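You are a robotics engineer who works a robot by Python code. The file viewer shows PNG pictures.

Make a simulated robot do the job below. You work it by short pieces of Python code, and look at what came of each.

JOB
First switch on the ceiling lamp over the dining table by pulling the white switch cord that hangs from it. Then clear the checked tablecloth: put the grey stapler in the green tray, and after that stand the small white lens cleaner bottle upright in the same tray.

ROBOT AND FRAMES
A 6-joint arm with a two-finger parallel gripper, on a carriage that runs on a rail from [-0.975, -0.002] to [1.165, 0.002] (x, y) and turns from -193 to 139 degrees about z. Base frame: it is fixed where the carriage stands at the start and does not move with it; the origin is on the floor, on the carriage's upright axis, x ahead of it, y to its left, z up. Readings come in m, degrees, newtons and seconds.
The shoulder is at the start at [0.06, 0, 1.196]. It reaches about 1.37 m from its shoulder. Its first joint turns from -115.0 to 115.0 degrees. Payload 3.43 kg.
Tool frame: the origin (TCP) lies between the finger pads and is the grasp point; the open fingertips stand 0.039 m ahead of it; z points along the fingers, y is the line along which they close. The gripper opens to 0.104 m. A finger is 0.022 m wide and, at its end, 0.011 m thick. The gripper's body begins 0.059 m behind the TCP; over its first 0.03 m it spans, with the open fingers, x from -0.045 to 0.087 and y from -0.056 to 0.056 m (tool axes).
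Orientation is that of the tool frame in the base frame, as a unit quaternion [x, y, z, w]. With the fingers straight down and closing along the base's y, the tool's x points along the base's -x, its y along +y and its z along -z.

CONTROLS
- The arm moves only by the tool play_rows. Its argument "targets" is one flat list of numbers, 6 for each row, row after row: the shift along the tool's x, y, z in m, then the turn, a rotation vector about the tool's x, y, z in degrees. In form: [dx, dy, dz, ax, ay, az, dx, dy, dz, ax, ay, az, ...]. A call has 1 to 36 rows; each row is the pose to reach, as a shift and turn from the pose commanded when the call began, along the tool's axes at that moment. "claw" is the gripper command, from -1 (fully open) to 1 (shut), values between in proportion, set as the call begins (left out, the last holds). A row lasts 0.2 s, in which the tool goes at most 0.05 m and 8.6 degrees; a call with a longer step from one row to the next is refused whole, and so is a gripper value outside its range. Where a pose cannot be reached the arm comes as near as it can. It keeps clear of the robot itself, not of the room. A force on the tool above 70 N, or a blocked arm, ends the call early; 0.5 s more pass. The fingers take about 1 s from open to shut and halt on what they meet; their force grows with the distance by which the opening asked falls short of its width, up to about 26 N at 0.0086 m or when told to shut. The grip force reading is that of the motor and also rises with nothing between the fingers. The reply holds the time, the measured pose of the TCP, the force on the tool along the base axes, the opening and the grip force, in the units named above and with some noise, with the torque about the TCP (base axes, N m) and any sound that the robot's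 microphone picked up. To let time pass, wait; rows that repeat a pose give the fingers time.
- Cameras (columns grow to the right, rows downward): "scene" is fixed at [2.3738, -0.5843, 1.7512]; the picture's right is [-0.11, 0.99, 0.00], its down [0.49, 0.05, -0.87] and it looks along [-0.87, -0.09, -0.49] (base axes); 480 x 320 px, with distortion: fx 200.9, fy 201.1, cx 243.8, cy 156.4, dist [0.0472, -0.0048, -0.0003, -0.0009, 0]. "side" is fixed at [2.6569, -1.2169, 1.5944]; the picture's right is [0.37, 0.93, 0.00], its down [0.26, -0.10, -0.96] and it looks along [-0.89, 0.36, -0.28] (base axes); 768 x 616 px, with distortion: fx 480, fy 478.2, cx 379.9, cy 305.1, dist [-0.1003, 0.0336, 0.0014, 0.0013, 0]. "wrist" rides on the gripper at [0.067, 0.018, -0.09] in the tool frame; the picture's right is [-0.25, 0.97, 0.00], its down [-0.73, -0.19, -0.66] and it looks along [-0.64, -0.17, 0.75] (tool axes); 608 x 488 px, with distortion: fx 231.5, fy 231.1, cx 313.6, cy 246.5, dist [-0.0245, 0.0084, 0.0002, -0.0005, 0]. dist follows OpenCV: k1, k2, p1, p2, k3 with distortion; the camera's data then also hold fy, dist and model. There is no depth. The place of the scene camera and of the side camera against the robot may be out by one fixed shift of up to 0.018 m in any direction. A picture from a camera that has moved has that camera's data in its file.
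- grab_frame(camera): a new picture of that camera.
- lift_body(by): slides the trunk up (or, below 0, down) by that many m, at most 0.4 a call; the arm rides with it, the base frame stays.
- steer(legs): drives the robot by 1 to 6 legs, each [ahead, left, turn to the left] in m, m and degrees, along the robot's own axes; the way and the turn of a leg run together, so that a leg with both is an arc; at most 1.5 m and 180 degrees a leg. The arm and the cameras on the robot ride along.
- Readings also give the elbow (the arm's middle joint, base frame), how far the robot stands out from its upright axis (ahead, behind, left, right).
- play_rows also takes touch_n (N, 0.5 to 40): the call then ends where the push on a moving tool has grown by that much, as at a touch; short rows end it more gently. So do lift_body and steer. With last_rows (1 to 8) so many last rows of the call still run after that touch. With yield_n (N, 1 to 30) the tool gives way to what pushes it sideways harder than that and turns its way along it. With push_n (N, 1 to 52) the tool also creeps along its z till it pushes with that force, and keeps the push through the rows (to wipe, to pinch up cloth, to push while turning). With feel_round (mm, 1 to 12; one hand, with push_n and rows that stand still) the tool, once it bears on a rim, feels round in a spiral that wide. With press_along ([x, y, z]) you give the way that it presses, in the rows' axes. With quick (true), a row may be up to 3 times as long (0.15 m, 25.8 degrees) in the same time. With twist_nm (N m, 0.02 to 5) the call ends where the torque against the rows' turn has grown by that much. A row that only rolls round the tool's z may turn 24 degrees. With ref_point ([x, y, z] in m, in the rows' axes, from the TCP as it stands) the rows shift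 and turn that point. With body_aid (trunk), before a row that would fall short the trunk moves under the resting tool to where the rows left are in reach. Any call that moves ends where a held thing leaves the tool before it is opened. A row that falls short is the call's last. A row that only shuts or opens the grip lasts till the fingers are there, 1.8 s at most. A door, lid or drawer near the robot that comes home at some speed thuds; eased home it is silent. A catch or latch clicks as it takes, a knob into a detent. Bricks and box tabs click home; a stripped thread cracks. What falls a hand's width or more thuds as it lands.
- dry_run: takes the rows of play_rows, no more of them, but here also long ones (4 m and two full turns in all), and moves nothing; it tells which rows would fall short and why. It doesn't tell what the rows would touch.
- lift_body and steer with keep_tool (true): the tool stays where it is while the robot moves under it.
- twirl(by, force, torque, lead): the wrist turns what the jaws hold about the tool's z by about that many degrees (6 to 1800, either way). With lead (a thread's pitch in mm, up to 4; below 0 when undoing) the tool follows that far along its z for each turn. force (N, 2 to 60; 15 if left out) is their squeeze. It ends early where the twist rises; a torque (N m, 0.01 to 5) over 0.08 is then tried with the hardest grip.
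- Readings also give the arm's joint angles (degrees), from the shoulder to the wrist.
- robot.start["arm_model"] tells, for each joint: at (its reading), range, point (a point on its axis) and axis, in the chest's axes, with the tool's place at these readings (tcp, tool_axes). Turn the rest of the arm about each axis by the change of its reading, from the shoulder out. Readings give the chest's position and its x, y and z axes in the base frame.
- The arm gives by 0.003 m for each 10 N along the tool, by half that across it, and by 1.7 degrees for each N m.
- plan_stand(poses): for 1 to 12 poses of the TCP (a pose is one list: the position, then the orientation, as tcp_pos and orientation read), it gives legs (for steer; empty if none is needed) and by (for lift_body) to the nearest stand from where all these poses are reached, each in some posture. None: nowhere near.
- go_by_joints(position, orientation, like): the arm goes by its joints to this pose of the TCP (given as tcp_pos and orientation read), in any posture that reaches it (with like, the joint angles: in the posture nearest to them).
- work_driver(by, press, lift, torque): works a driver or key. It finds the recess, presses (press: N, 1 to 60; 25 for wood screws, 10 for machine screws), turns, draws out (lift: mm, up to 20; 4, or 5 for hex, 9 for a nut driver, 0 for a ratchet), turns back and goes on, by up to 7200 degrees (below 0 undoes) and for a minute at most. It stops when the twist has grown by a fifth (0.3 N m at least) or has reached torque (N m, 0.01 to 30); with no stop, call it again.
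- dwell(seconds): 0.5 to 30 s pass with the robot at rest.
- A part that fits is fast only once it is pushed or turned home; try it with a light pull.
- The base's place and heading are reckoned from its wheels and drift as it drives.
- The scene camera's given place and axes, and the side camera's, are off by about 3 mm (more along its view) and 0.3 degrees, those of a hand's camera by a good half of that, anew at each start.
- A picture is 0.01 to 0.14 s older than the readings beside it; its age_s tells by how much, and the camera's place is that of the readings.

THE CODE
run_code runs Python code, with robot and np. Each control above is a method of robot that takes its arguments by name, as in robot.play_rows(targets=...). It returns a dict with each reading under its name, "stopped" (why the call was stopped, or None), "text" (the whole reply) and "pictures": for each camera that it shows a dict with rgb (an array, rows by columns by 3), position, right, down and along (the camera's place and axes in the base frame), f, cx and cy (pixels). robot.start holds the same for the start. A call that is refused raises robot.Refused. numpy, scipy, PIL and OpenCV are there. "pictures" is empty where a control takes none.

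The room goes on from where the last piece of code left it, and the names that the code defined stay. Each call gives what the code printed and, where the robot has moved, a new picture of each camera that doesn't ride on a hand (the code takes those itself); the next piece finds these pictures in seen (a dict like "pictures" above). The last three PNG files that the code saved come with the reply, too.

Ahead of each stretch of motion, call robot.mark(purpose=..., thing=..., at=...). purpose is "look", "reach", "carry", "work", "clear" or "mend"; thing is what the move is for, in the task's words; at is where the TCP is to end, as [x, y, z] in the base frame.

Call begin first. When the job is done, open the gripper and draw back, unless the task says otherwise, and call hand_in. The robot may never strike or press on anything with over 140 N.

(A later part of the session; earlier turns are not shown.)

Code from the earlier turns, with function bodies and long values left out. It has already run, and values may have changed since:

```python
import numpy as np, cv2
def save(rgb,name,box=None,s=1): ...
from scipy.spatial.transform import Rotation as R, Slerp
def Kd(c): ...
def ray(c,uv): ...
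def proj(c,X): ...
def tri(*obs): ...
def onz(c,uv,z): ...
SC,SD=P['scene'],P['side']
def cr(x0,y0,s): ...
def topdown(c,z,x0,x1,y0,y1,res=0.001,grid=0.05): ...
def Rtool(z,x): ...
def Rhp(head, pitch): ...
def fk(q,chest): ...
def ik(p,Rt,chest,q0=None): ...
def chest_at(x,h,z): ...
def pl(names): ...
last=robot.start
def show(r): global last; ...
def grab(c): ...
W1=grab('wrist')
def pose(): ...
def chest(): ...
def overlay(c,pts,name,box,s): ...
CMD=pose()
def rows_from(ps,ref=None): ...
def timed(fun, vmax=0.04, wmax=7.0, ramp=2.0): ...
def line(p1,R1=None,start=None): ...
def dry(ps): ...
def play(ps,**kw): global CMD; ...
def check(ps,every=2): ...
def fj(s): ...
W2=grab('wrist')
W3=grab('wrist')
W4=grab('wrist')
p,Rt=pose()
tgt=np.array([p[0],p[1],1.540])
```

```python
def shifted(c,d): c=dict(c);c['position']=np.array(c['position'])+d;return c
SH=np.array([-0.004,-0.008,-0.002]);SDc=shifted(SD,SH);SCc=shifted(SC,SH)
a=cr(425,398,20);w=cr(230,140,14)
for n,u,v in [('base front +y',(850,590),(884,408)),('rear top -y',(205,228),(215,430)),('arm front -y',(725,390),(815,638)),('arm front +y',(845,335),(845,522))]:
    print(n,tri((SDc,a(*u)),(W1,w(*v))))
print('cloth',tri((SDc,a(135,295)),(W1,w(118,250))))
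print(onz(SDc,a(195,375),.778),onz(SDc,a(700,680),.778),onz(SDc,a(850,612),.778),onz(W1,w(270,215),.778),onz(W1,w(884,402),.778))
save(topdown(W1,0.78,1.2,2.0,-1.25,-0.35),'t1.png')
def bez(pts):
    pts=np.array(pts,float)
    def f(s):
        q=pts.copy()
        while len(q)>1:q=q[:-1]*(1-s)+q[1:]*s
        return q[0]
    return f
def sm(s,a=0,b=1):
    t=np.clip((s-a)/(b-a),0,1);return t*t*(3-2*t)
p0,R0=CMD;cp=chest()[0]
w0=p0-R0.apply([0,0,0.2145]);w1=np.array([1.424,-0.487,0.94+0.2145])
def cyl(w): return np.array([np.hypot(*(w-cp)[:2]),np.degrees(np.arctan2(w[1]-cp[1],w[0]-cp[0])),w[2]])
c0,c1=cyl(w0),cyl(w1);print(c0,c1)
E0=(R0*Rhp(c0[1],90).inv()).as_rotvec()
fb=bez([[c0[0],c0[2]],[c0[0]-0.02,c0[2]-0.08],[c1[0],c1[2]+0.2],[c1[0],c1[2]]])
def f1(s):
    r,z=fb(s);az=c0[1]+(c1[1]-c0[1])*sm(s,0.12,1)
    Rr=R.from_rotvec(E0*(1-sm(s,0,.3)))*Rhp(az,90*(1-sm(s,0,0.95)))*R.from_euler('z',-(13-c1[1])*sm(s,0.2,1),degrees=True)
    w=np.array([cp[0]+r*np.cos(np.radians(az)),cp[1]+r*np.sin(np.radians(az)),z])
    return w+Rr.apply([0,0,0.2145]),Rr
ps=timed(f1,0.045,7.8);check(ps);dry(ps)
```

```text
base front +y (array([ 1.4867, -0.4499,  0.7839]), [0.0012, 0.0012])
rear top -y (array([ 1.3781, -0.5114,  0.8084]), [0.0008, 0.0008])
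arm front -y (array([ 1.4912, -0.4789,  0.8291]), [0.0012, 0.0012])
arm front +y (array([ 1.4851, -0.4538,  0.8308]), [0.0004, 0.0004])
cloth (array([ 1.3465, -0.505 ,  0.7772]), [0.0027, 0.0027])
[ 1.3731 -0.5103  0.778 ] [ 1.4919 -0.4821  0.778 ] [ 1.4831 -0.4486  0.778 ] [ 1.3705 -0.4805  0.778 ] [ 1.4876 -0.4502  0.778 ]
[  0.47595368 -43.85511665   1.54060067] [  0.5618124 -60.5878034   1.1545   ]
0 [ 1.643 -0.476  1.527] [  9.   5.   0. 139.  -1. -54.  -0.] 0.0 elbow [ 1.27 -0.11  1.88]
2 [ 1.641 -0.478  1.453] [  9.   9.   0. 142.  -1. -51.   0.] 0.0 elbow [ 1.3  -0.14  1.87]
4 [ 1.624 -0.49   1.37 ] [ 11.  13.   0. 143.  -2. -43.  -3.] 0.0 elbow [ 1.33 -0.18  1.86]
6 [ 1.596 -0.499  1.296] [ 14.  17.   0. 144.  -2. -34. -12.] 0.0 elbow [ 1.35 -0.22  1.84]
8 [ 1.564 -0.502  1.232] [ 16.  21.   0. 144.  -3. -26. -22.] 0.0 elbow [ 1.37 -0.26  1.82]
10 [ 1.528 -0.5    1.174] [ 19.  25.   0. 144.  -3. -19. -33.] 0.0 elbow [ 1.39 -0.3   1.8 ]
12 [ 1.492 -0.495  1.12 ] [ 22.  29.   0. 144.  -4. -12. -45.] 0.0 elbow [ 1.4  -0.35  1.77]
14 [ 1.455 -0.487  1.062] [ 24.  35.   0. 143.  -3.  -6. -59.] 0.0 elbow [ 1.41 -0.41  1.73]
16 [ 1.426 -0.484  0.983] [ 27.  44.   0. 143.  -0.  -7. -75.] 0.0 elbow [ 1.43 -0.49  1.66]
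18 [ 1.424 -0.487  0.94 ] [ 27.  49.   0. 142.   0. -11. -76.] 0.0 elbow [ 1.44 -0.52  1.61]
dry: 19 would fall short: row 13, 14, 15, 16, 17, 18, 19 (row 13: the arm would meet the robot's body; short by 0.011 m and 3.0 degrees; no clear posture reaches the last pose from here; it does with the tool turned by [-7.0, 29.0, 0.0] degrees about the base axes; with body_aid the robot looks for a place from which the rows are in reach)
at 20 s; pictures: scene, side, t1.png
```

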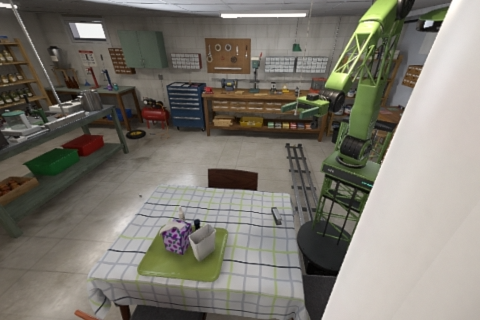

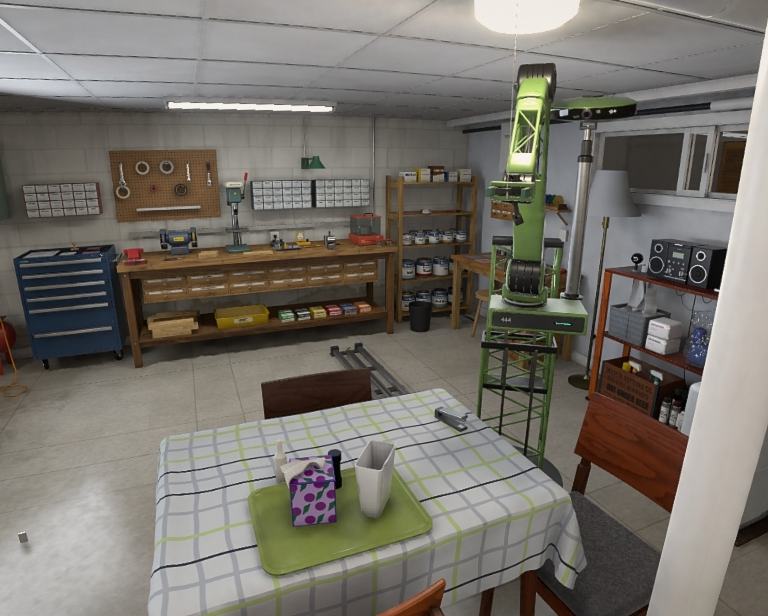

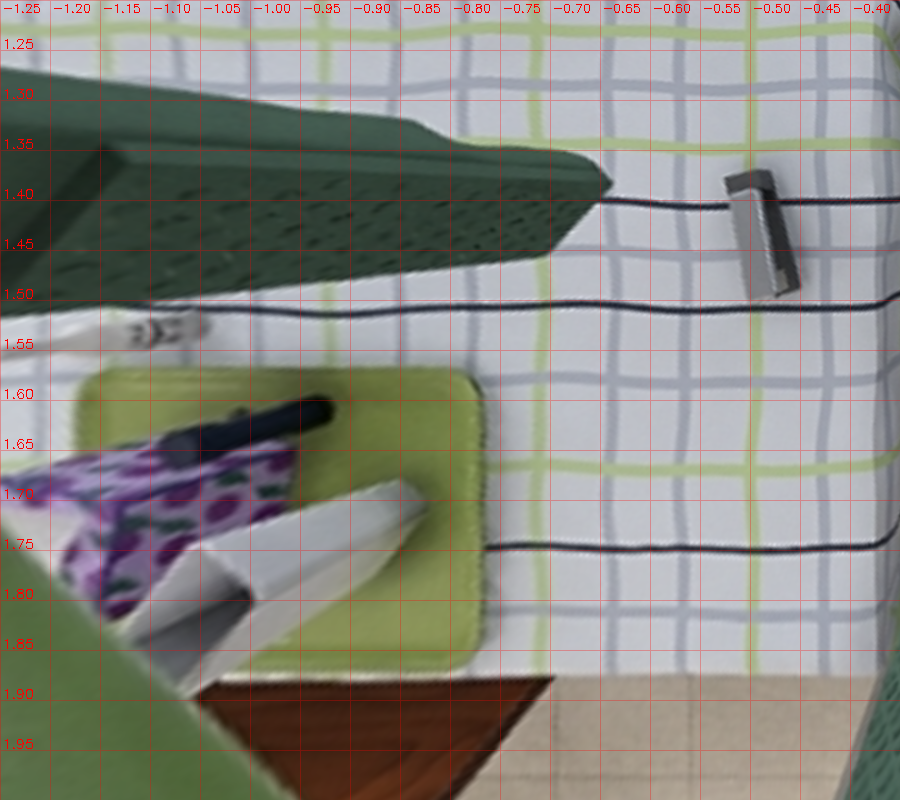

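```python
via=(np.array([1.60,-0.56,1.10]),Rhp(-50,20))
for h in (14,-166):
  for z in (0.94,0.88,0.822):
    print(h,z,robot.dry_run(targets=rows_from([via,(np.array([1.424,-0.483,z]),Rhp(h,0))]))['text'])
for rr in (0.58,0.60,0.63,0.66):
    x,y=cp[0]+rr*np.cos(np.radians(-60)),cp[1]+rr*np.sin(np.radians(-60))
    print(rr,robot.dry_run(targets=rows_from([via,(np.array([x,y,0.98]),Rhp(14,0)),(np.array([x,y,0.82]),Rhp(14,0))]))['text'])
for n,P_,h in [('far',[1.81,-0.98],-90),('far2',[1.81,-0.86],-90),('right',[1.78,-0.81],0),('corner',[1.61,-0.84],-60)]:
    print(n,robot.dry_run(targets=rows_from([via,(np.array(P_+[1.0]),Rhp(h,0)),(np.array(P_+[0.825]),Rhp(h,0))]))['text'])
```

```text
14 0.94 would fall short: row 2 (row 2: the arm would meet the robot's body; short by 0.164 m and 47.0 degrees; no clear posture reaches the last pose from here; it does with the tool turned by [-4.0, 15.0, 0.0] degrees about the base axes; with body_aid the robot looks for a place from which the rows are in reach)
14 0.88 would fall short: row 2 (row 2: the arm would meet the robot's body; short by 0.192 m and 47.0 degrees; no clear posture reaches the last pose from here; it does with the tool turned by [-4.0, 15.0, 0.0] degrees about the base axes; with body_aid the robot looks for a place from which the rows are in reach)
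14 0.822 would fall short: row 2 (row 2: the arm would meet the robot's body; short by 0.223 m and 47.0 degrees; no clear posture reaches the last pose from here; it does with the tool turned by [-4.0, 15.0, 0.0] degrees about the base axes; with body_aid the robot looks for a place from which the rows are in reach)
-166 0.94 would fall short: row 2 (row 2: the arm would meet the robot's body; short by 0.064 m and 32.0 degrees; no clear posture reaches the last pose from here; it does with the tool turned by [-4.0, 15.0, 0.0] degrees about the base axes; with body_aid the robot looks for a place from which the rows are in reach)
-166 0.88 would fall short: row 2 (row 2: the arm would meet the robot's body; short by 0.075 m and 32.0 degrees; no clear posture reaches the last pose from here; it does with the tool turned by [-4.0, 15.0, 0.0] degrees about the base axes; with body_aid the robot looks for a place from which the rows are in reach)
-166 0.822 would fall short: row 2 (row 2: the arm would meet the robot's body; short by 0.087 m and 32.0 degrees; no clear posture reaches the last pose from here; it does with the tool turned by [-4.0, 15.0, 0.0] degrees about the base axes; with body_aid the robot looks for a place from which the rows are in reach)
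0.58 would fall short: row 2, 3 (row 2: the arm would meet the robot's body; short by 0.137 m and 47.0 degrees; no clear posture reaches the last pose from here; it does with the tool turned by [-13.0, 8.0, 0.0] degrees about the base axes; with body_aid the robot looks for a place from which the rows are in reach)
0.6 would fall short: row 2, 3 (row 2: the arm would meet the robot's body; short by 0.129 m and 47.0 degrees; no clear posture reaches the last pose from here; it does with the tool turned by [-13.0, 8.0, 0.0] degrees about the base axes; with body_aid the robot looks for a place from which the rows are in reach)
0.63 would fall short: row 2, 3 (row 2: the arm would meet the robot's body; short by 0.121 m and 47.0 degrees; no clear posture reaches the last pose from here; it does with the tool turned by [-4.0, 15.0, 0.0] degrees about the base axes; with body_aid the robot looks for a place from which the rows are in reach)
0.66 would fall short: row 2, 3 (row 2: the arm would meet the robot's body; short by 0.113 m and 47.0 degrees; no clear posture reaches the last pose from here; it does with the tool turned by [-4.0, 15.0, 0.0] degrees about the base axes; with body_aid the robot looks for a place from which the rows are in reach)
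far every row is in reach
far2 every row is in reach
right would fall short: row 2, 3 (row 2: the arm can't take that pose from this posture; short by 0.273 m and 48.0 degrees; another posture of the arm reaches the last pose; with body_aid the robot looks for a place from which the rows are in reach)
corner would fall short: row 2, 3 (row 2: the arm can't take that pose from this posture; short by 0.257 m and 20.0 degrees; no clear posture reaches the last pose from here; it does with the tool turned by [-15.0, 26.0, 0.0] degrees about the base axes; with body_aid the robot looks for a place from which the rows are in reach)
at 20 s; pictures: scene, side
```

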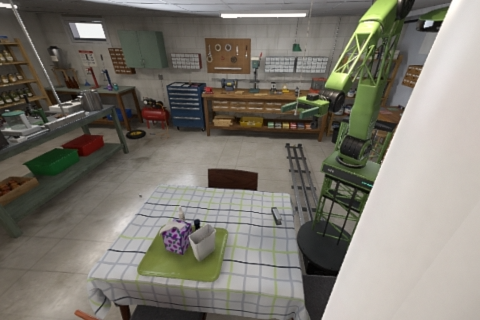

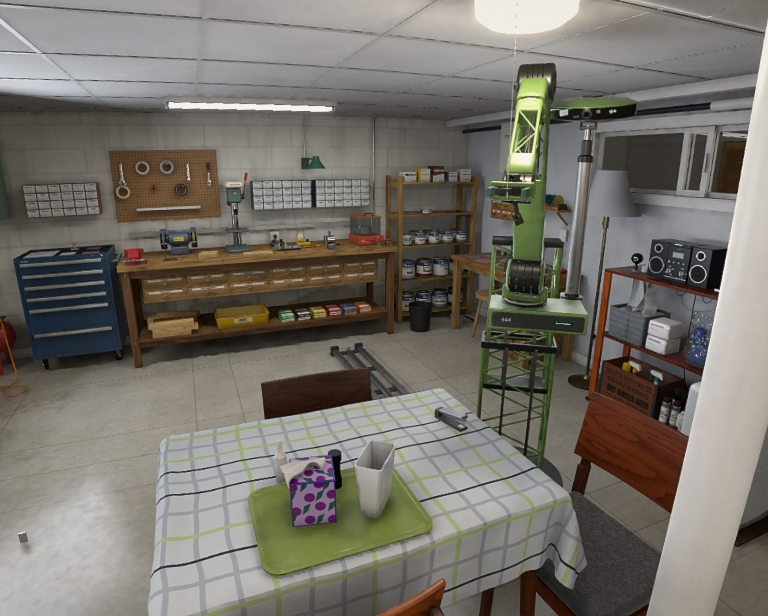

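```python
for az in (-10,-20,-30,-55,-57,-59):
    x,y=cp[0]+.57*np.cos(np.radians(az)),cp[1]+.57*np.sin(np.radians(az))
    print(az,robot.dry_run(targets=rows_from([(np.array([1.60,-0.44,1.10]),Rhp(-44,20)),(np.array([x,y,0.98]),Rhp(az+74,0)),(np.array([x,y,0.82]),Rhp(az+74,0))]))['text'][:130])
a=cr(220,380,4);b=cr(80,160,4);w=cr(210,245,9)
print('container')
print(tri((SDc,a(541,338)),(SCc,b(436,305))))
print(tri((SDc,a(648,360)),(SCc,b(468,336))))
print(tri((SDc,a(700,255)),(SCc,b(543,278)),(W1,w(775,532))))
print(tri((SDc,a(605,240)),(SCc,b(514,256)),(W1,w(617,555))))
print('flashlight',tri((SDc,a(458,291)),(SCc,b(467,245)),(W1,w(430,510))))
print('bottle top',tri((SDc,a(236,240)),(SCc,b(401,185)),(W1,w(130,625))))
print('bottle base',onz(W1,w(203,408),.778),onz(SDc,a(243,405),.778))
print('box',tri((SDc,a(447,300)),(SCc,b(446,255)),(W1,w(480,612))),tri((SDc,a(280,315)),(W1,w(348,700))))
for z in (0.9,):
    print([onz(SDc,a(*u),z) for u in [(447,300),(280,315),(277,417),(460,402)]])
print([onz(SDc,a(*u),.781) for u in [(293,587),(466,568),(565,535),(635,552),(680,470)]])
for z in (.925,.935):print([onz(SDc,a(*u),z) for u in [(541,338),(648,360),(700,255),(605,240)]])
save(np.hstack([topdown(W1,0.793,1.48,1.92,-1.22,-0.70,0.0008),topdown(SDc,0.793,1.48,1.92,-1.22,-0.70,0.0008)]),'t1.png')
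```

```text
-10 would fall short: row 2, 3 (row 2: joint 3 at its end (1 is at the shoulder); short by 0.299 m and 91.0 degrees; no clear posture 
-20 every row is in reach
-30 every row is in reach
-55 every row is in reach
-57 would fall short: row 2, 3 (row 2: the arm would meet the robot's body; short by 0.043 m and 15.0 degrees; no clear posture reache
-59 would fall short: row 2, 3 (row 2: the arm would meet the robot's body; short by 0.072 m and 22.0 degrees; no clear posture reache
container
(array([ 1.7437, -0.9244,  0.9358]), [0.0041, 0.0041])
(array([ 1.7803, -0.8733,  0.9325]), [0.0054, 0.0054])
(array([ 1.6998, -0.8025,  0.9375]), [0.0036, 0.0093, 0.0066])
(array([ 1.6601, -0.8508,  0.9334]), [0.0012, 0.0049, 0.0037])
flashlight (array([ 1.607 , -0.9339,  0.884 ]), [0.0022, 0.0075, 0.0053])
bottle top (array([ 1.5226, -1.0599,  0.9013]), [0.0014, 0.0083, 0.0071])
bottle base [ 1.5263 -1.0556  0.778 ] [ 1.5335 -1.0658  0.778 ]
box (array([ 1.6443, -0.9511,  0.9065]), [0.0034, 0.0046, 0.0013]) (array([ 1.6253, -1.0512,  0.9033]), [0.0007, 0.0007])
[array([ 1.6407, -0.949 ,  0.9   ]), array([ 1.6193, -1.0506,  0.9   ]), array([ 1.7192, -1.0735,  0.9   ]), array([ 1.7433, -0.9717,  0.9   ])]
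[array([ 1.7223, -1.0726,  0.781 ]), array([ 1.7434, -0.9721,  0.781 ]), array([ 1.7376, -0.9071,  0.781 ]), array([ 1.7675, -0.8729,  0.781 ]), array([ 1.7071, -0.8176,  0.781 ])]
[array([ 1.7351, -0.9189,  0.925 ]), array([ 1.7783, -0.8688,  0.925 ]), array([ 1.6881, -0.7968,  0.925 ]), array([ 1.6495, -0.846 ,  0.925 ])]
[array([ 1.7489, -0.9235,  0.935 ]), array([ 1.7914, -0.8741,  0.935 ]), array([ 1.7026, -0.8032,  0.935 ]), array([ 1.6645, -0.8517,  0.935 ])]
at 20 s; pictures: scene, side, t1.png
```

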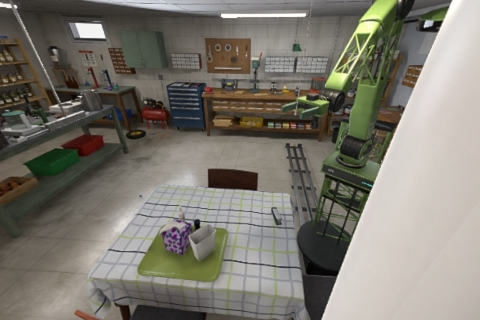

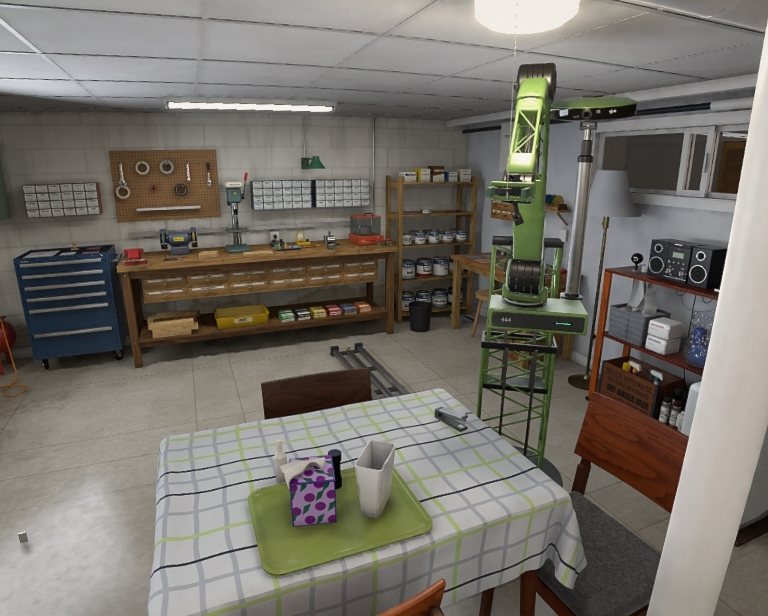

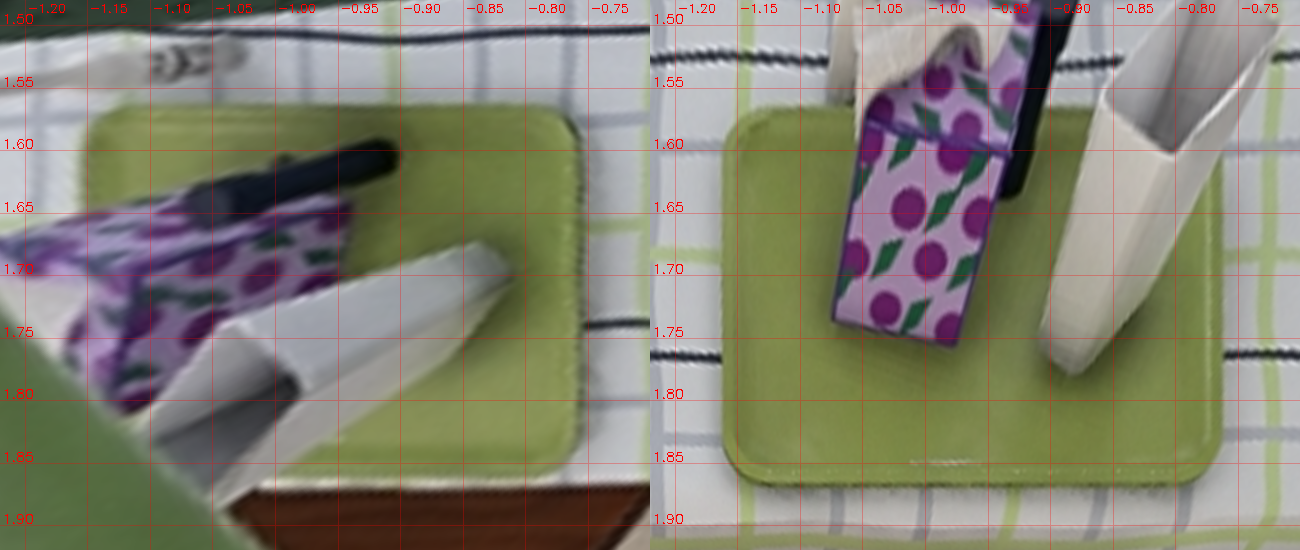

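```python
p0,R0=CMD
fb=bez([[c0[0],c0[2]],[c0[0]-0.015,c0[2]-0.06],[0.485,1.40]])
def f1(s):
    r,z=fb(s);az=c0[1]
    Rr=R.from_rotvec(E0*(1-sm(s,0,.5)))*Rhp(az,90-55*(0.5*s+0.5*s*s))*R.from_euler('z',-15*sm(s,0.4,1),degrees=True)
    w=np.array([cp[0]+r*np.cos(np.radians(az)),cp[1]+r*np.sin(np.radians(az)),z])
    return w+Rr.apply([0,0,0.2145]),Rr
ps=timed(f1,0.045,7.8);check(ps,1)
t=robot.dry_run(targets=rows_from(ps))['text'];print(t)
if 'every row' in t:
    robot.mark(purpose='clear',thing='white switch cord',at=[float(x) for x in ps[-1][0]])
    play(ps)
    robot.mark(purpose='reach',thing='grey stapler',at=[1.424,-0.483,0.82])
    show(robot.steer(legs=[[0,0,-19.0]]));CMD=pose()
    W5=grab('wrist');save(W5['rgb'],'w.png',s=2)
```

```text
0 [ 1.643 -0.476  1.527] [  9.   5.   0. 139.  -1. -52.  -0.] 0.0 elbow [ 1.27 -0.11  1.88]
1 [ 1.641 -0.474  1.496] [  9.   6.   0. 140.  -1. -51.  -0.] 0.0 elbow [ 1.28 -0.12  1.88]
2 [ 1.638 -0.469  1.451] [  9.   8.   0. 142.  -1. -47.   0.] 0.0 elbow [ 1.3  -0.13  1.87]
3 [ 1.633 -0.464  1.407] [  9.  10.   0. 143.  -2. -44.   0.] 0.0 elbow [ 1.31 -0.15  1.87]
4 [ 1.627 -0.458  1.365] [  9.  11.   0. 144.  -2. -39.  -3.] 0.0 elbow [ 1.33 -0.16  1.86]
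5 [ 1.62  -0.451  1.328] [  9.  13.   0. 145.  -2. -35.  -7.] 0.0 elbow [ 1.34 -0.18  1.86]
6 [ 1.611 -0.442  1.292] [  9.  15.   0. 146.  -2. -31. -11.] 0.0 elbow [ 1.35 -0.19  1.85]
7 [ 1.6   -0.431  1.258] [  9.  17.   0. 146.  -2. -26. -13.] 0.0 elbow [ 1.37 -0.21  1.84]
8 [ 1.591 -0.423  1.234] [  9.  18.   0. 147.  -2. -22. -14.] 0.0 elbow [ 1.38 -0.22  1.84]
9 [ 1.587 -0.419  1.224] [  9.  19.   0. 147.  -2. -21. -14.] 0.0 elbow [ 1.38 -0.22  1.83]
would fall short: row 10 (row 10: joint 3 at its end (1 is at the shoulder); short by 0.013 m and 2.0 degrees; the last pose is in reach with the trunk moved by -0.05 m; with body_aid the robot looks for a place from which the rows are in reach)
at 20 s; pictures: scene, side
```

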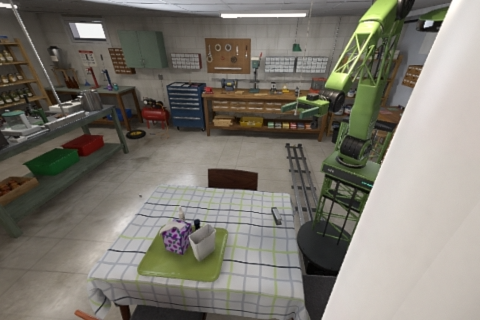

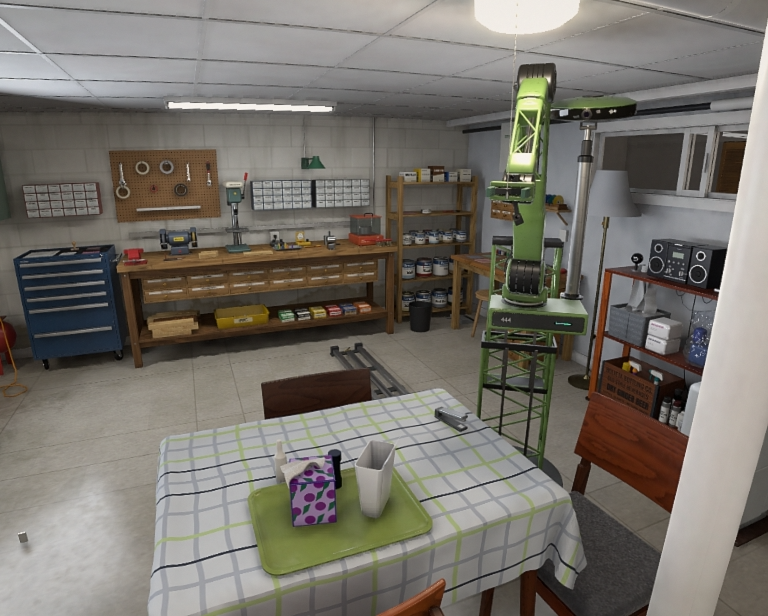

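```python
fb=bez([[c0[0],c0[2]],[c0[0]-0.01,c0[2]-0.06],[0.51,1.39]])
def f1(s):
    r,z=fb(s);az=c0[1]
    Rr=R.from_rotvec(E0*(1-sm(s,0,.5)))*Rhp(az,90-65*(0.5*s+0.5*s*s))*R.from_euler('z',-15*sm(s,0.4,1),degrees=True)
    w=np.array([cp[0]+r*np.cos(np.radians(az)),cp[1]+r*np.sin(np.radians(az)),z])
    return w+Rr.apply([0,0,0.2145]),Rr
ps=timed(f1,0.045,7.8);check(ps,3)
t=robot.dry_run(targets=rows_from(ps))['text'];print(t)
if 'every row' in t:
    robot.mark(purpose='clear',thing='white switch cord',at=[float(x) for x in ps[-1][0]])
    play(ps)
    robot.mark(purpose='reach',thing='grey stapler',at=[1.424,-0.483,0.82])
    show(robot.steer(legs=[[0,0,-19.0]]));CMD=pose()
    W5=grab('wrist');save(W5['rgb'],'w.png',s=2)
```

```text
0 [ 1.644 -0.477  1.528] [  9.   5.   0. 139.  -1. -52.  -0.] 0.0 elbow [ 1.27 -0.11  1.88]
3 [ 1.638 -0.469  1.419] [  9.   9.   0. 142.  -1. -43.   1.] 0.0 elbow [ 1.31 -0.14  1.87]
6 [ 1.622 -0.453  1.31 ] [  9.  14.   0. 144.  -2. -30.  -6.] 0.0 elbow [ 1.35 -0.18  1.85]
9 [ 1.593 -0.425  1.221] [  9.  19.   0. 144.  -2. -16. -13.] 0.0 elbow [ 1.39 -0.22  1.83]
11 [ 1.581 -0.414  1.196] [  9.  21.   0. 144.  -2. -10. -14.] 0.0 elbow [ 1.4  -0.24  1.82]
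every row is in reach
time_s: 23.1
tcp_pos: [1.5805, -0.4125, 1.1931]
orientation: [0.243, 0.946, -0.106, 0.188]
contact_force: [-0.2, -0.2, -0.6]
torque: [0.0, -0.01, 0.01]
gripper_width: 0.0724
grip_force: 0.0
joint angles: [8.8, 21.1, 0.0, 144.8, -2.6, -10.9, -13.3]
elbow: [1.4042, -0.2368, 1.8239]
joints allow a turn about the tool's z of: [190.0, -160.0]
trunk travel left (down, up): [-0.811, 0.179]
robot x, y, heading: [1.1533, 0.0027, -36.0]
stands out: [0.622, 1.979, 0.384, 1.498]
chest position: [1.1483, 0.0022, 1.1952]
chest axes: [[0.8085, -0.5885, -0.0003], [0.5885, 0.8085, 0.0], [0.0002, -0.0002, 1.0]]
err [-0.0007  0.0013 -0.0025] [0.05 0.06 0.04]
time_s: 24.7
tcp_pos: [1.4208, -0.5308, 1.1936]
orientation: [0.398, 0.891, -0.137, 0.168]
contact_force: [0.0, 0.4, 0.1]
torque: [-0.05, 0.01, 0.0]
gripper_width: 0.0724
grip_force: 0.1
joint angles: [8.8, 21.1, 0.0, 144.8, -2.8, -10.9, -13.2]
elbow: [1.3109, -0.3069, 1.8242]
trunk travel left (down, up): [-0.811, 0.179]
robot x, y, heading: [1.1501, 0.0048, -55.2]
stands out: [0.621, 1.45, 0.384, 2.011]
chest position: [1.1481, 0.0024, 1.1952]
chest axes: [[0.571, -0.8209, 0.0], [0.8209, 0.571, 0.0001], [0.0, -0.0001, 1.0]]
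at 25 s; pictures: scene, side, w.png
```

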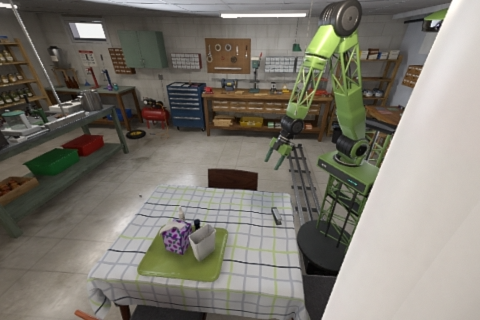

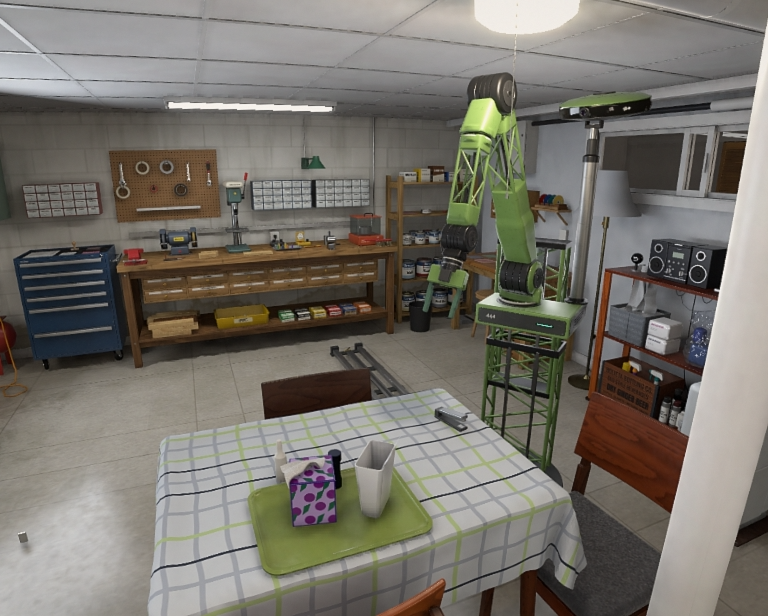

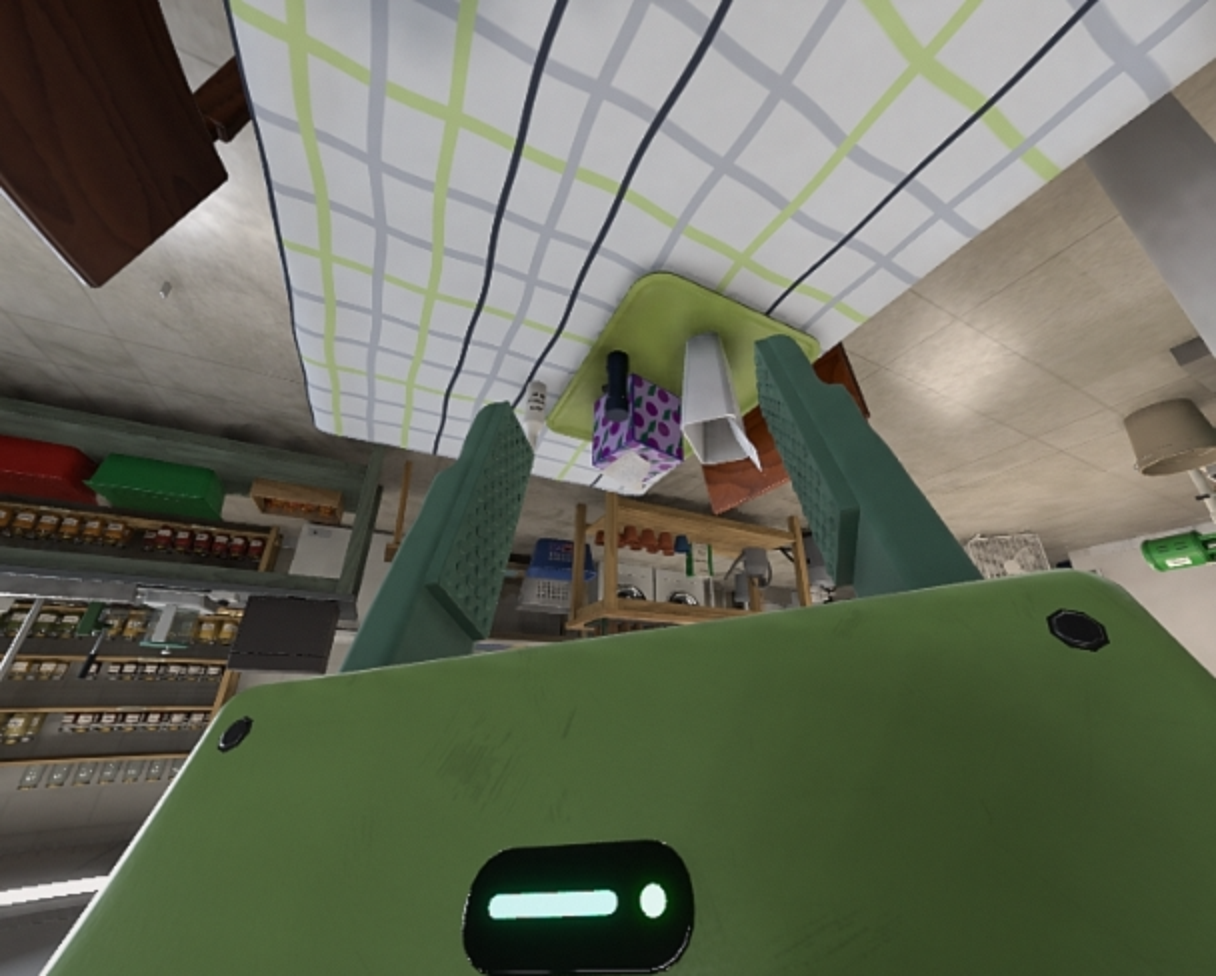

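```python
via=(np.array([1.50,-0.62,1.05]),Rhp(-50,0))
for n,P_,h,z in [('far',[1.815,-0.98],-90,.822),('far',[1.815,-0.99],-90,.822),('far',[1.815,-1.0],-90,.822),('far',[1.815,-1.01],-90,.822),('corner',[1.61,-0.81],-60,.87),('bottle',[1.525,-1.06],-70,.87)]:
    print(n,P_,robot.dry_run(targets=rows_from([via,(np.array(P_+[1.0]),Rhp(h,0)),(np.array(P_+[z]),Rhp(h,0))]))['text'],ik(np.array(P_+[z]),Rhp(h,0),chest(),[0,60,0,60,0,60,0])[0].round(0))
save(W5['rgb'],'w.png',(250,125,420,255),7)
save(topdown(W5,0.793,1.48,1.92,-1.22,-0.70,0.0006),'t1.png')
```

```text
far [1.815, -0.98] every row is in reach [ 1. 87.  0. 29. -0. 65. 34.]
far [1.815, -0.99] every row is in reach [ 1. 89.  0. 23. -0. 68. 34.]
far [1.815, -1.0] every row is in reach [ 1. 94.  0. 10. -0. 76. 34.]
far [1.815, -1.01] would fall short: row 3 (row 3: the arm is stretched; short by 0.045 m and 0.0 degrees; the last pose is in reach with the trunk moved by -0.1 m; with body_aid the robot looks for a place from which the rows are in reach) [ 2. 94.  0. 10. -0. 76. 33.]
corner [1.61, -0.81] every row is in reach [ 6. 62.  0. 92. -0. 26. -1.]
bottle [1.525, -1.06] every row is in reach [16. 75.  0. 53. -0. 52. -1.]
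at 25 s; pictures: scene, side, w.png, t1.png
```

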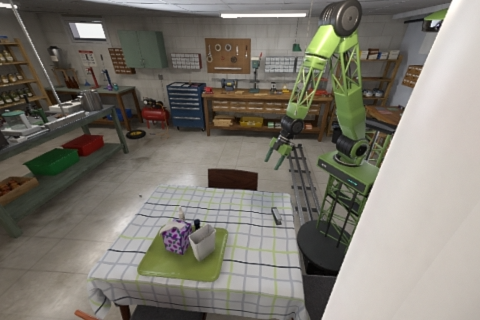

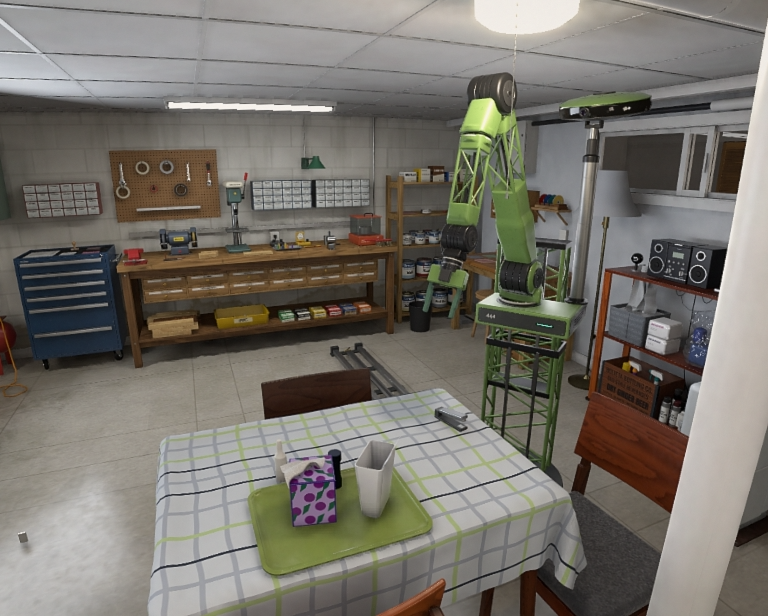

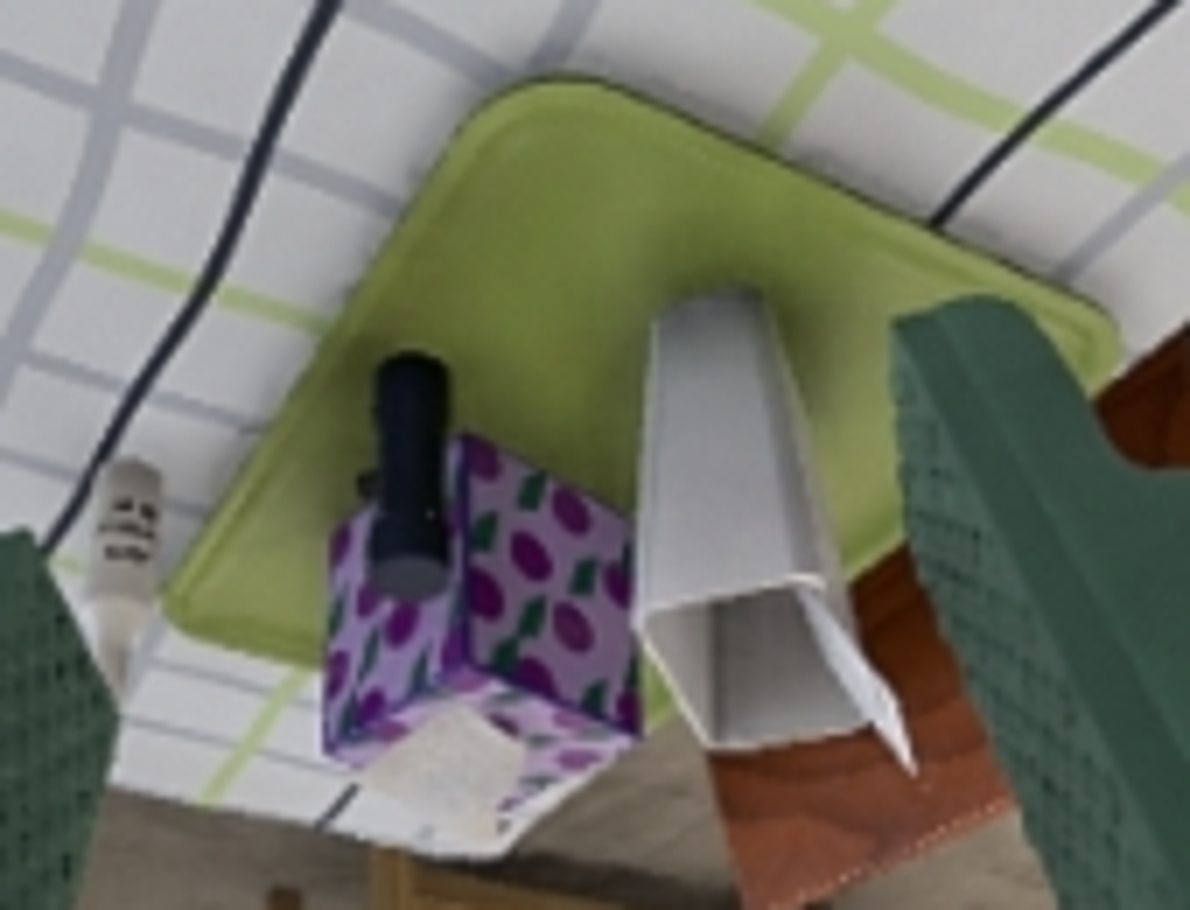

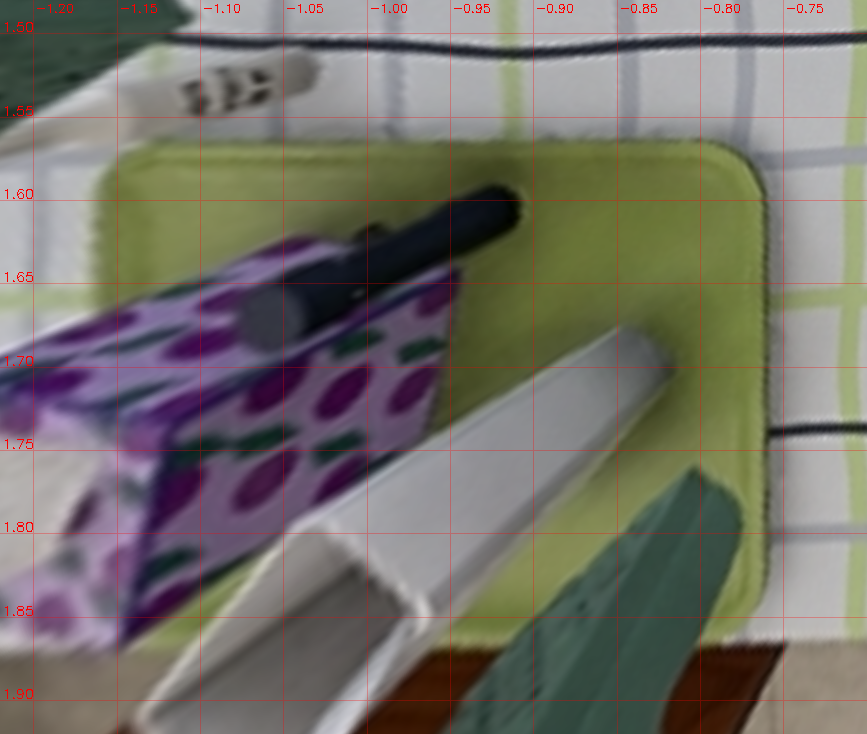

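```python
Rg=Rhp(14,12)
pg=np.array([1.422,-0.483,0.829])
pre=pg-Rg.apply([0,0,0.075])
p0,R0=CMD
fl=line(pre,Rg)
w0=p0-R0.apply([0,0,.2145]);w1=pre-Rg.apply([0,0,.2145]);c0,c1=cyl(w0),cyl(w1);print(c0,c1)
def f2(s):
    c=c0+(c1-c0)*s;c[0]+=0.015*np.sin(np.pi*s);Rr=fl(s)[1]
    return np.array([cp[0]+c[0]*np.cos(np.radians(c[1])),cp[1]+c[0]*np.sin(np.radians(c[1])),c[2]])+Rr.apply([0,0,.2145]),Rr
ps=timed(f2,0.045,7.8);check(ps+[(pg,Rg)],2)
t=robot.dry_run(targets=rows_from(ps+[(pg,Rg)]))['text'];print(t)
if 'every row' in t:
    robot.mark(purpose='reach',thing='grey stapler',at=[float(x) for x in pg])
    play(ps)
    W6=grab('wrist');save(W6['rgb'],'w.png',s=2)
```

```text
[  0.5080728  -62.84982064   1.38792544] [  0.54442681 -66.68259294   1.11217373]
0 [ 1.423 -0.531  1.184] [  9.  22.   0. 145.  -5. -12. -13.] 0.0 elbow [ 1.32 -0.32  1.82]
2 [ 1.431 -0.531  1.128] [ 10.  29.   0. 145. -19. -16. -11.] 0.0 elbow [ 1.34 -0.38  1.78]
4 [ 1.435 -0.526  1.062] [ 11.  36.   0. 145. -27. -20. -18.] 0.0 elbow [ 1.36 -0.45  1.73]
6 [ 1.429 -0.513  0.997] [ 11.  43.   0. 145. -31. -22. -30.] 0.0 elbow [ 1.38 -0.51  1.67]
8 [ 1.416 -0.496  0.934] [ 12.  50.   0. 145. -32. -23. -44.] 0.0 elbow [ 1.4  -0.57  1.6 ]
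10 [ 1.407 -0.487  0.902] [ 13.  54.   0. 144. -32. -23. -52.] 0.0 elbow [ 1.4  -0.59  1.56]
11 [ 1.422 -0.483  0.829] [ 11.  62.   0. 142. -26. -28. -57.] 0.0 elbow [ 1.44 -0.62  1.48]
every row is in reach
time_s: 27.3
tcp_pos: [1.408, -0.4863, 0.9032]
orientation: [-0.123, 0.987, 0.013, 0.105]
contact_force: [0.1, -0.6, 0.2]
torque: [0.01, -0.03, -0.01]
gripper_width: 0.0724
grip_force: 0.0
joint angles: [12.9, 53.9, 0.0, 144.3, -32.0, -23.3, -52.2]
elbow: [1.403, -0.5908, 1.5627]
joints allow a turn about the tool's z of: [220.0, -120.0]
trunk travel left (down, up): [-0.811, 0.179]
robot x, y, heading: [1.1501, 0.0049, -55.2]
stands out: [0.721, 1.45, 0.385, 2.012]
chest position: [1.1481, 0.0026, 1.1952]
chest axes: [[0.5708, -0.8211, 0.0002], [0.8211, 0.5708, -0.0001], [0.0, 0.0002, 1.0]]
err [0.0011 0.0005 0.0008] [ 0.03 -0.14  0.21]
at 27 s; pictures: scene, side, w.png
```

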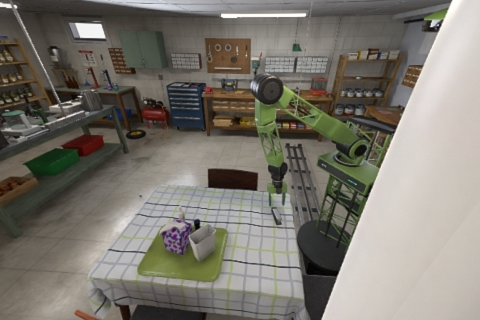

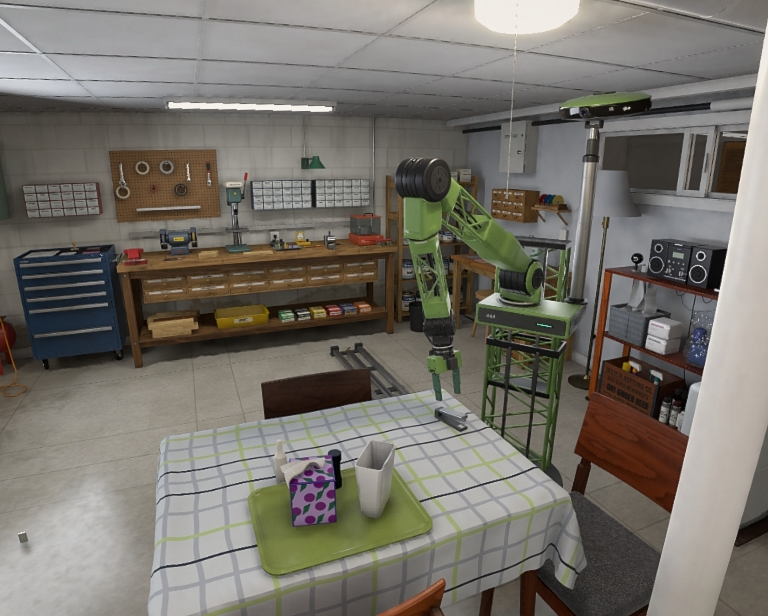

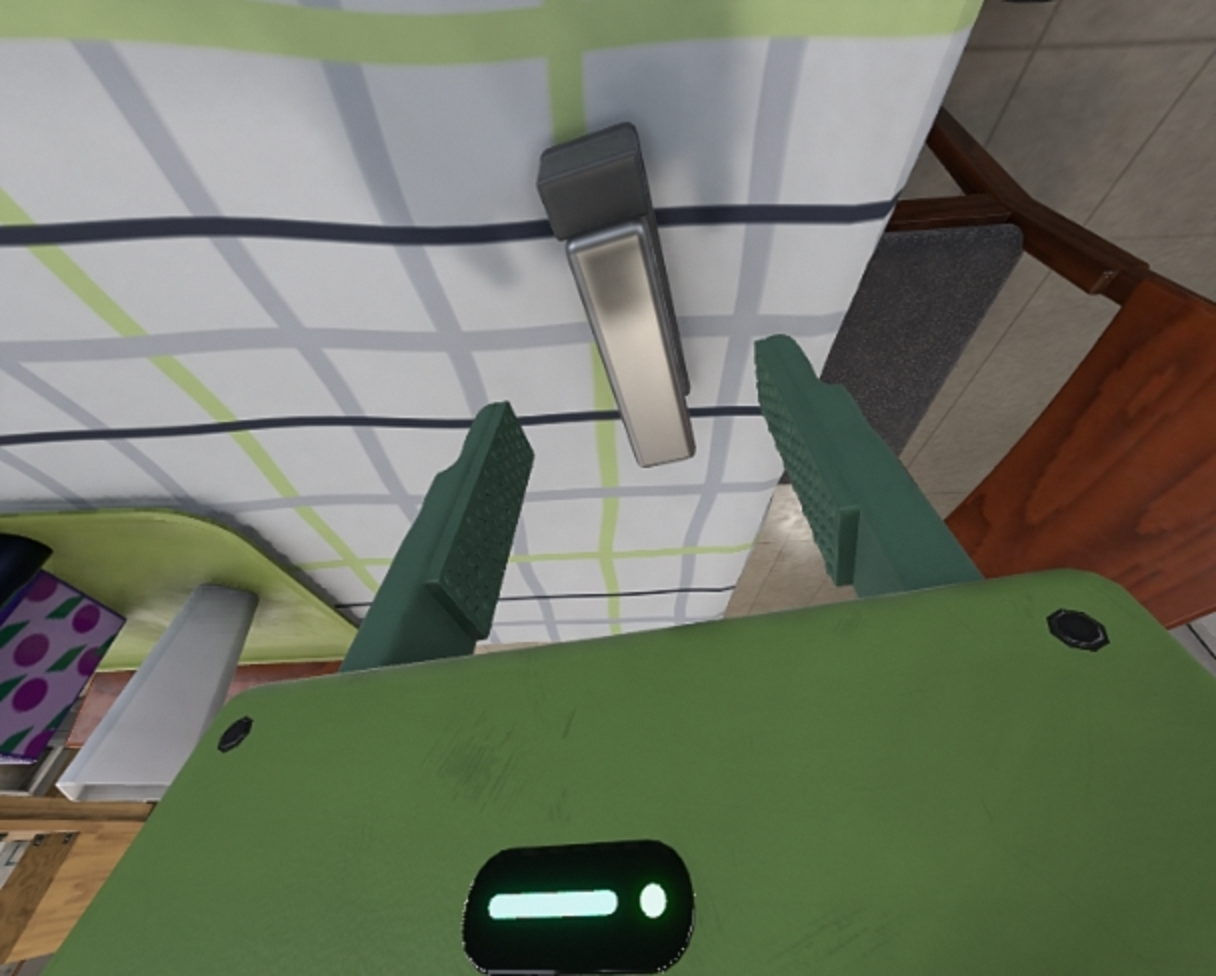

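```python
w=cr(0,0,2);w1c=cr(230,140,14);a=cr(425,398,20)
print('arm front -y',tri((W6,w(642,467)),(W1,w1c(815,638)),(SDc,a(725,390))))
print('arm front +y',tri((W6,w(694,457)),(W1,w1c(845,522)),(SDc,a(845,335))))
print('rear top -y',tri((W6,w(537,187)),(W1,w1c(215,430)),(SDc,a(205,228))))
print('arm rear',tri((W6,w(569,248)),(W1,w1c(308,462))),tri((W6,w(640,228)),(W1,w1c(325,340))))
print('rear bottom +y',tri((W6,w(634,122)),(W1,w1c(268,215))))
print('rear top',onz(W6,w(537,187),.808),onz(W6,w(642,151),.808))
print('arm rear',onz(W6,w(567,248),.815),onz(W6,w(643,226),.815))
print('arm front',onz(W6,w(640,467),.829),onz(W6,w(696,457),.829))
print('base',onz(W6,w(540,153),.778),onz(W6,w(635,120),.778),onz(W6,w(691,393),.784))
# table height by matching the cloth between wrist views
def td(c,z,x0,x1,y0,y1,res=0.002):
    xs=np.arange(x0,x1,res);ys=np.arange(y0,y1,res);XX,YY=np.meshgrid(xs,ys,indexing='ij')
    uv=proj(c,np.stack([XX.ravel(),YY.ravel(),np.full(XX.size,z)],1)).astype(np.float32).reshape(len(xs),len(ys),2)
    im=cv2.remap(c['rgb'].astype(np.float32),uv[...,0],uv[...,1],cv2.INTER_LINEAR)
    im=cv2.GaussianBlur(im,(0,0),1)/cv2.GaussianBlur(im,(0,0),10)-1
    return im/np.linalg.norm(im)
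zs=np.arange(.76,.80,.001)
for n,A,B in [('6-1',W6,W1),('6-5',W6,W5),('5-1',W5,W1),('6-side',W6,SDc)]:
    sc=[(td(A,z,1.42,1.56,-0.66,-0.56)*td(B,z,1.42,1.56,-0.66,-0.56)).sum() for z in zs];print(n,zs[np.argmax(sc)],max(sc))
```

```text
arm front -y (array([ 1.4914, -0.4773,  0.8304]), [0.0026, 0.0003, 0.0028])
arm front +y (array([ 1.4849, -0.4525,  0.8317]), [0.0022, 0.0007, 0.0018])
rear top -y (array([ 1.3779, -0.5107,  0.8083]), [0.0011, 0.0007, 0.0013])
arm rear (array([ 1.3951, -0.5019,  0.8161]), [0.0016, 0.0016]) (array([ 1.3886, -0.4778,  0.8178]), [0.0016, 0.0016])
rear bottom +y (array([ 1.3691, -0.4777,  0.7826]), [0.0016, 0.0016])
rear top [ 1.378  -0.5096  0.808 ] [ 1.3688 -0.4759  0.808 ]
arm rear [ 1.3943 -0.5015  0.815 ] [ 1.3878 -0.4757  0.815 ]
arm front [ 1.4946 -0.4757  0.829 ] [ 1.4888 -0.4485  0.829 ]
base [ 1.3774 -0.5105  0.778 ] [ 1.3682 -0.4763  0.778 ] [ 1.4873 -0.4451  0.784 ]
6-1 0.776 0.70121264
6-5 0.774 0.31021404
5-1 0.787 0.46959418
6-side 0.778 0.666552
at 27 s; pictures: none, as the robot has not moved
```

```python
CMD=pose()
pg=np.array([1.4225,-0.4805,0.829]);Rg=Rhp(14.5,12)
robot.mark(purpose='reach',thing='grey stapler',at=[float(x) for x in pg])
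play(timed(line(pg,Rg),0.025))
if not last['stopped']:
    play([CMD],claw=1.0)
W7=grab('wrist');save(W7['rgb'],'w.png',s=2)
S7=grab('side');save(S7['rgb'],'s1.png',(400,350,500,450),9)
```

```text
time_s: 28.9
tcp_pos: [1.422, -0.4801, 0.8265]
orientation: [-0.127, 0.986, 0.013, 0.105]
contact_force: [-0.4, -0.2, 0.5]
torque: [0.0, 0.04, -0.01]
gripper_width: 0.0724
grip_force: 0.0
joint angles: [11.1, 62.4, 0.0, 141.9, -25.7, -28.7, -57.8]
elbow: [1.4397, -0.6264, 1.4756]
joints allow a turn about the tool's z of: [230.0, -110.0]
trunk travel left (down, up): [-0.811, 0.179]
robot x, y, heading: [1.1501, 0.0049, -55.2]
stands out: [0.773, 1.45, 0.385, 2.012]
chest position: [1.1482, 0.0025, 1.1952]
chest axes: [[0.5708, -0.8211, -0.0001], [0.8211, 0.5708, -0.0001], [0.0001, 0.0, 1.0]]
err [-0.0005  0.0004 -0.0025] [-0.02 -0.16  0.17]
time_s: 29.8
tcp_pos: [1.4219, -0.4801, 0.8266]
orientation: [-0.127, 0.986, 0.012, 0.105]
contact_force: [0.2, 0.3, -0.9]
mean force: [0.08, 0.04, 0.04]
torque: [-0.05, -0.02, 0.02]
gripper_width: 0.0301
grip_force: 26.0
joint angles: [11.1, 62.4, 0.0, 141.9, -25.6, -28.7, -57.9]
elbow: [1.4397, -0.6264, 1.4756]
joints allow a turn about the tool's z of: [230.0, -110.0]
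trunk travel left (down, up): [-0.811, 0.179]
robot x, y, heading: [1.1501, 0.0049, -55.2]
stands out: [0.772, 1.45, 0.384, 2.012]
chest position: [1.1481, 0.0025, 1.1952]
chest axes: [[0.5707, -0.8211, 0.0], [0.8211, 0.5707, 0.0], [0.0, 0.0, 1.0]]
err [-0.0006  0.0004 -0.0024] [-0.13 -0.17  0.16]
at 30 s; pictures: scene, side, w.png, s1.png
```

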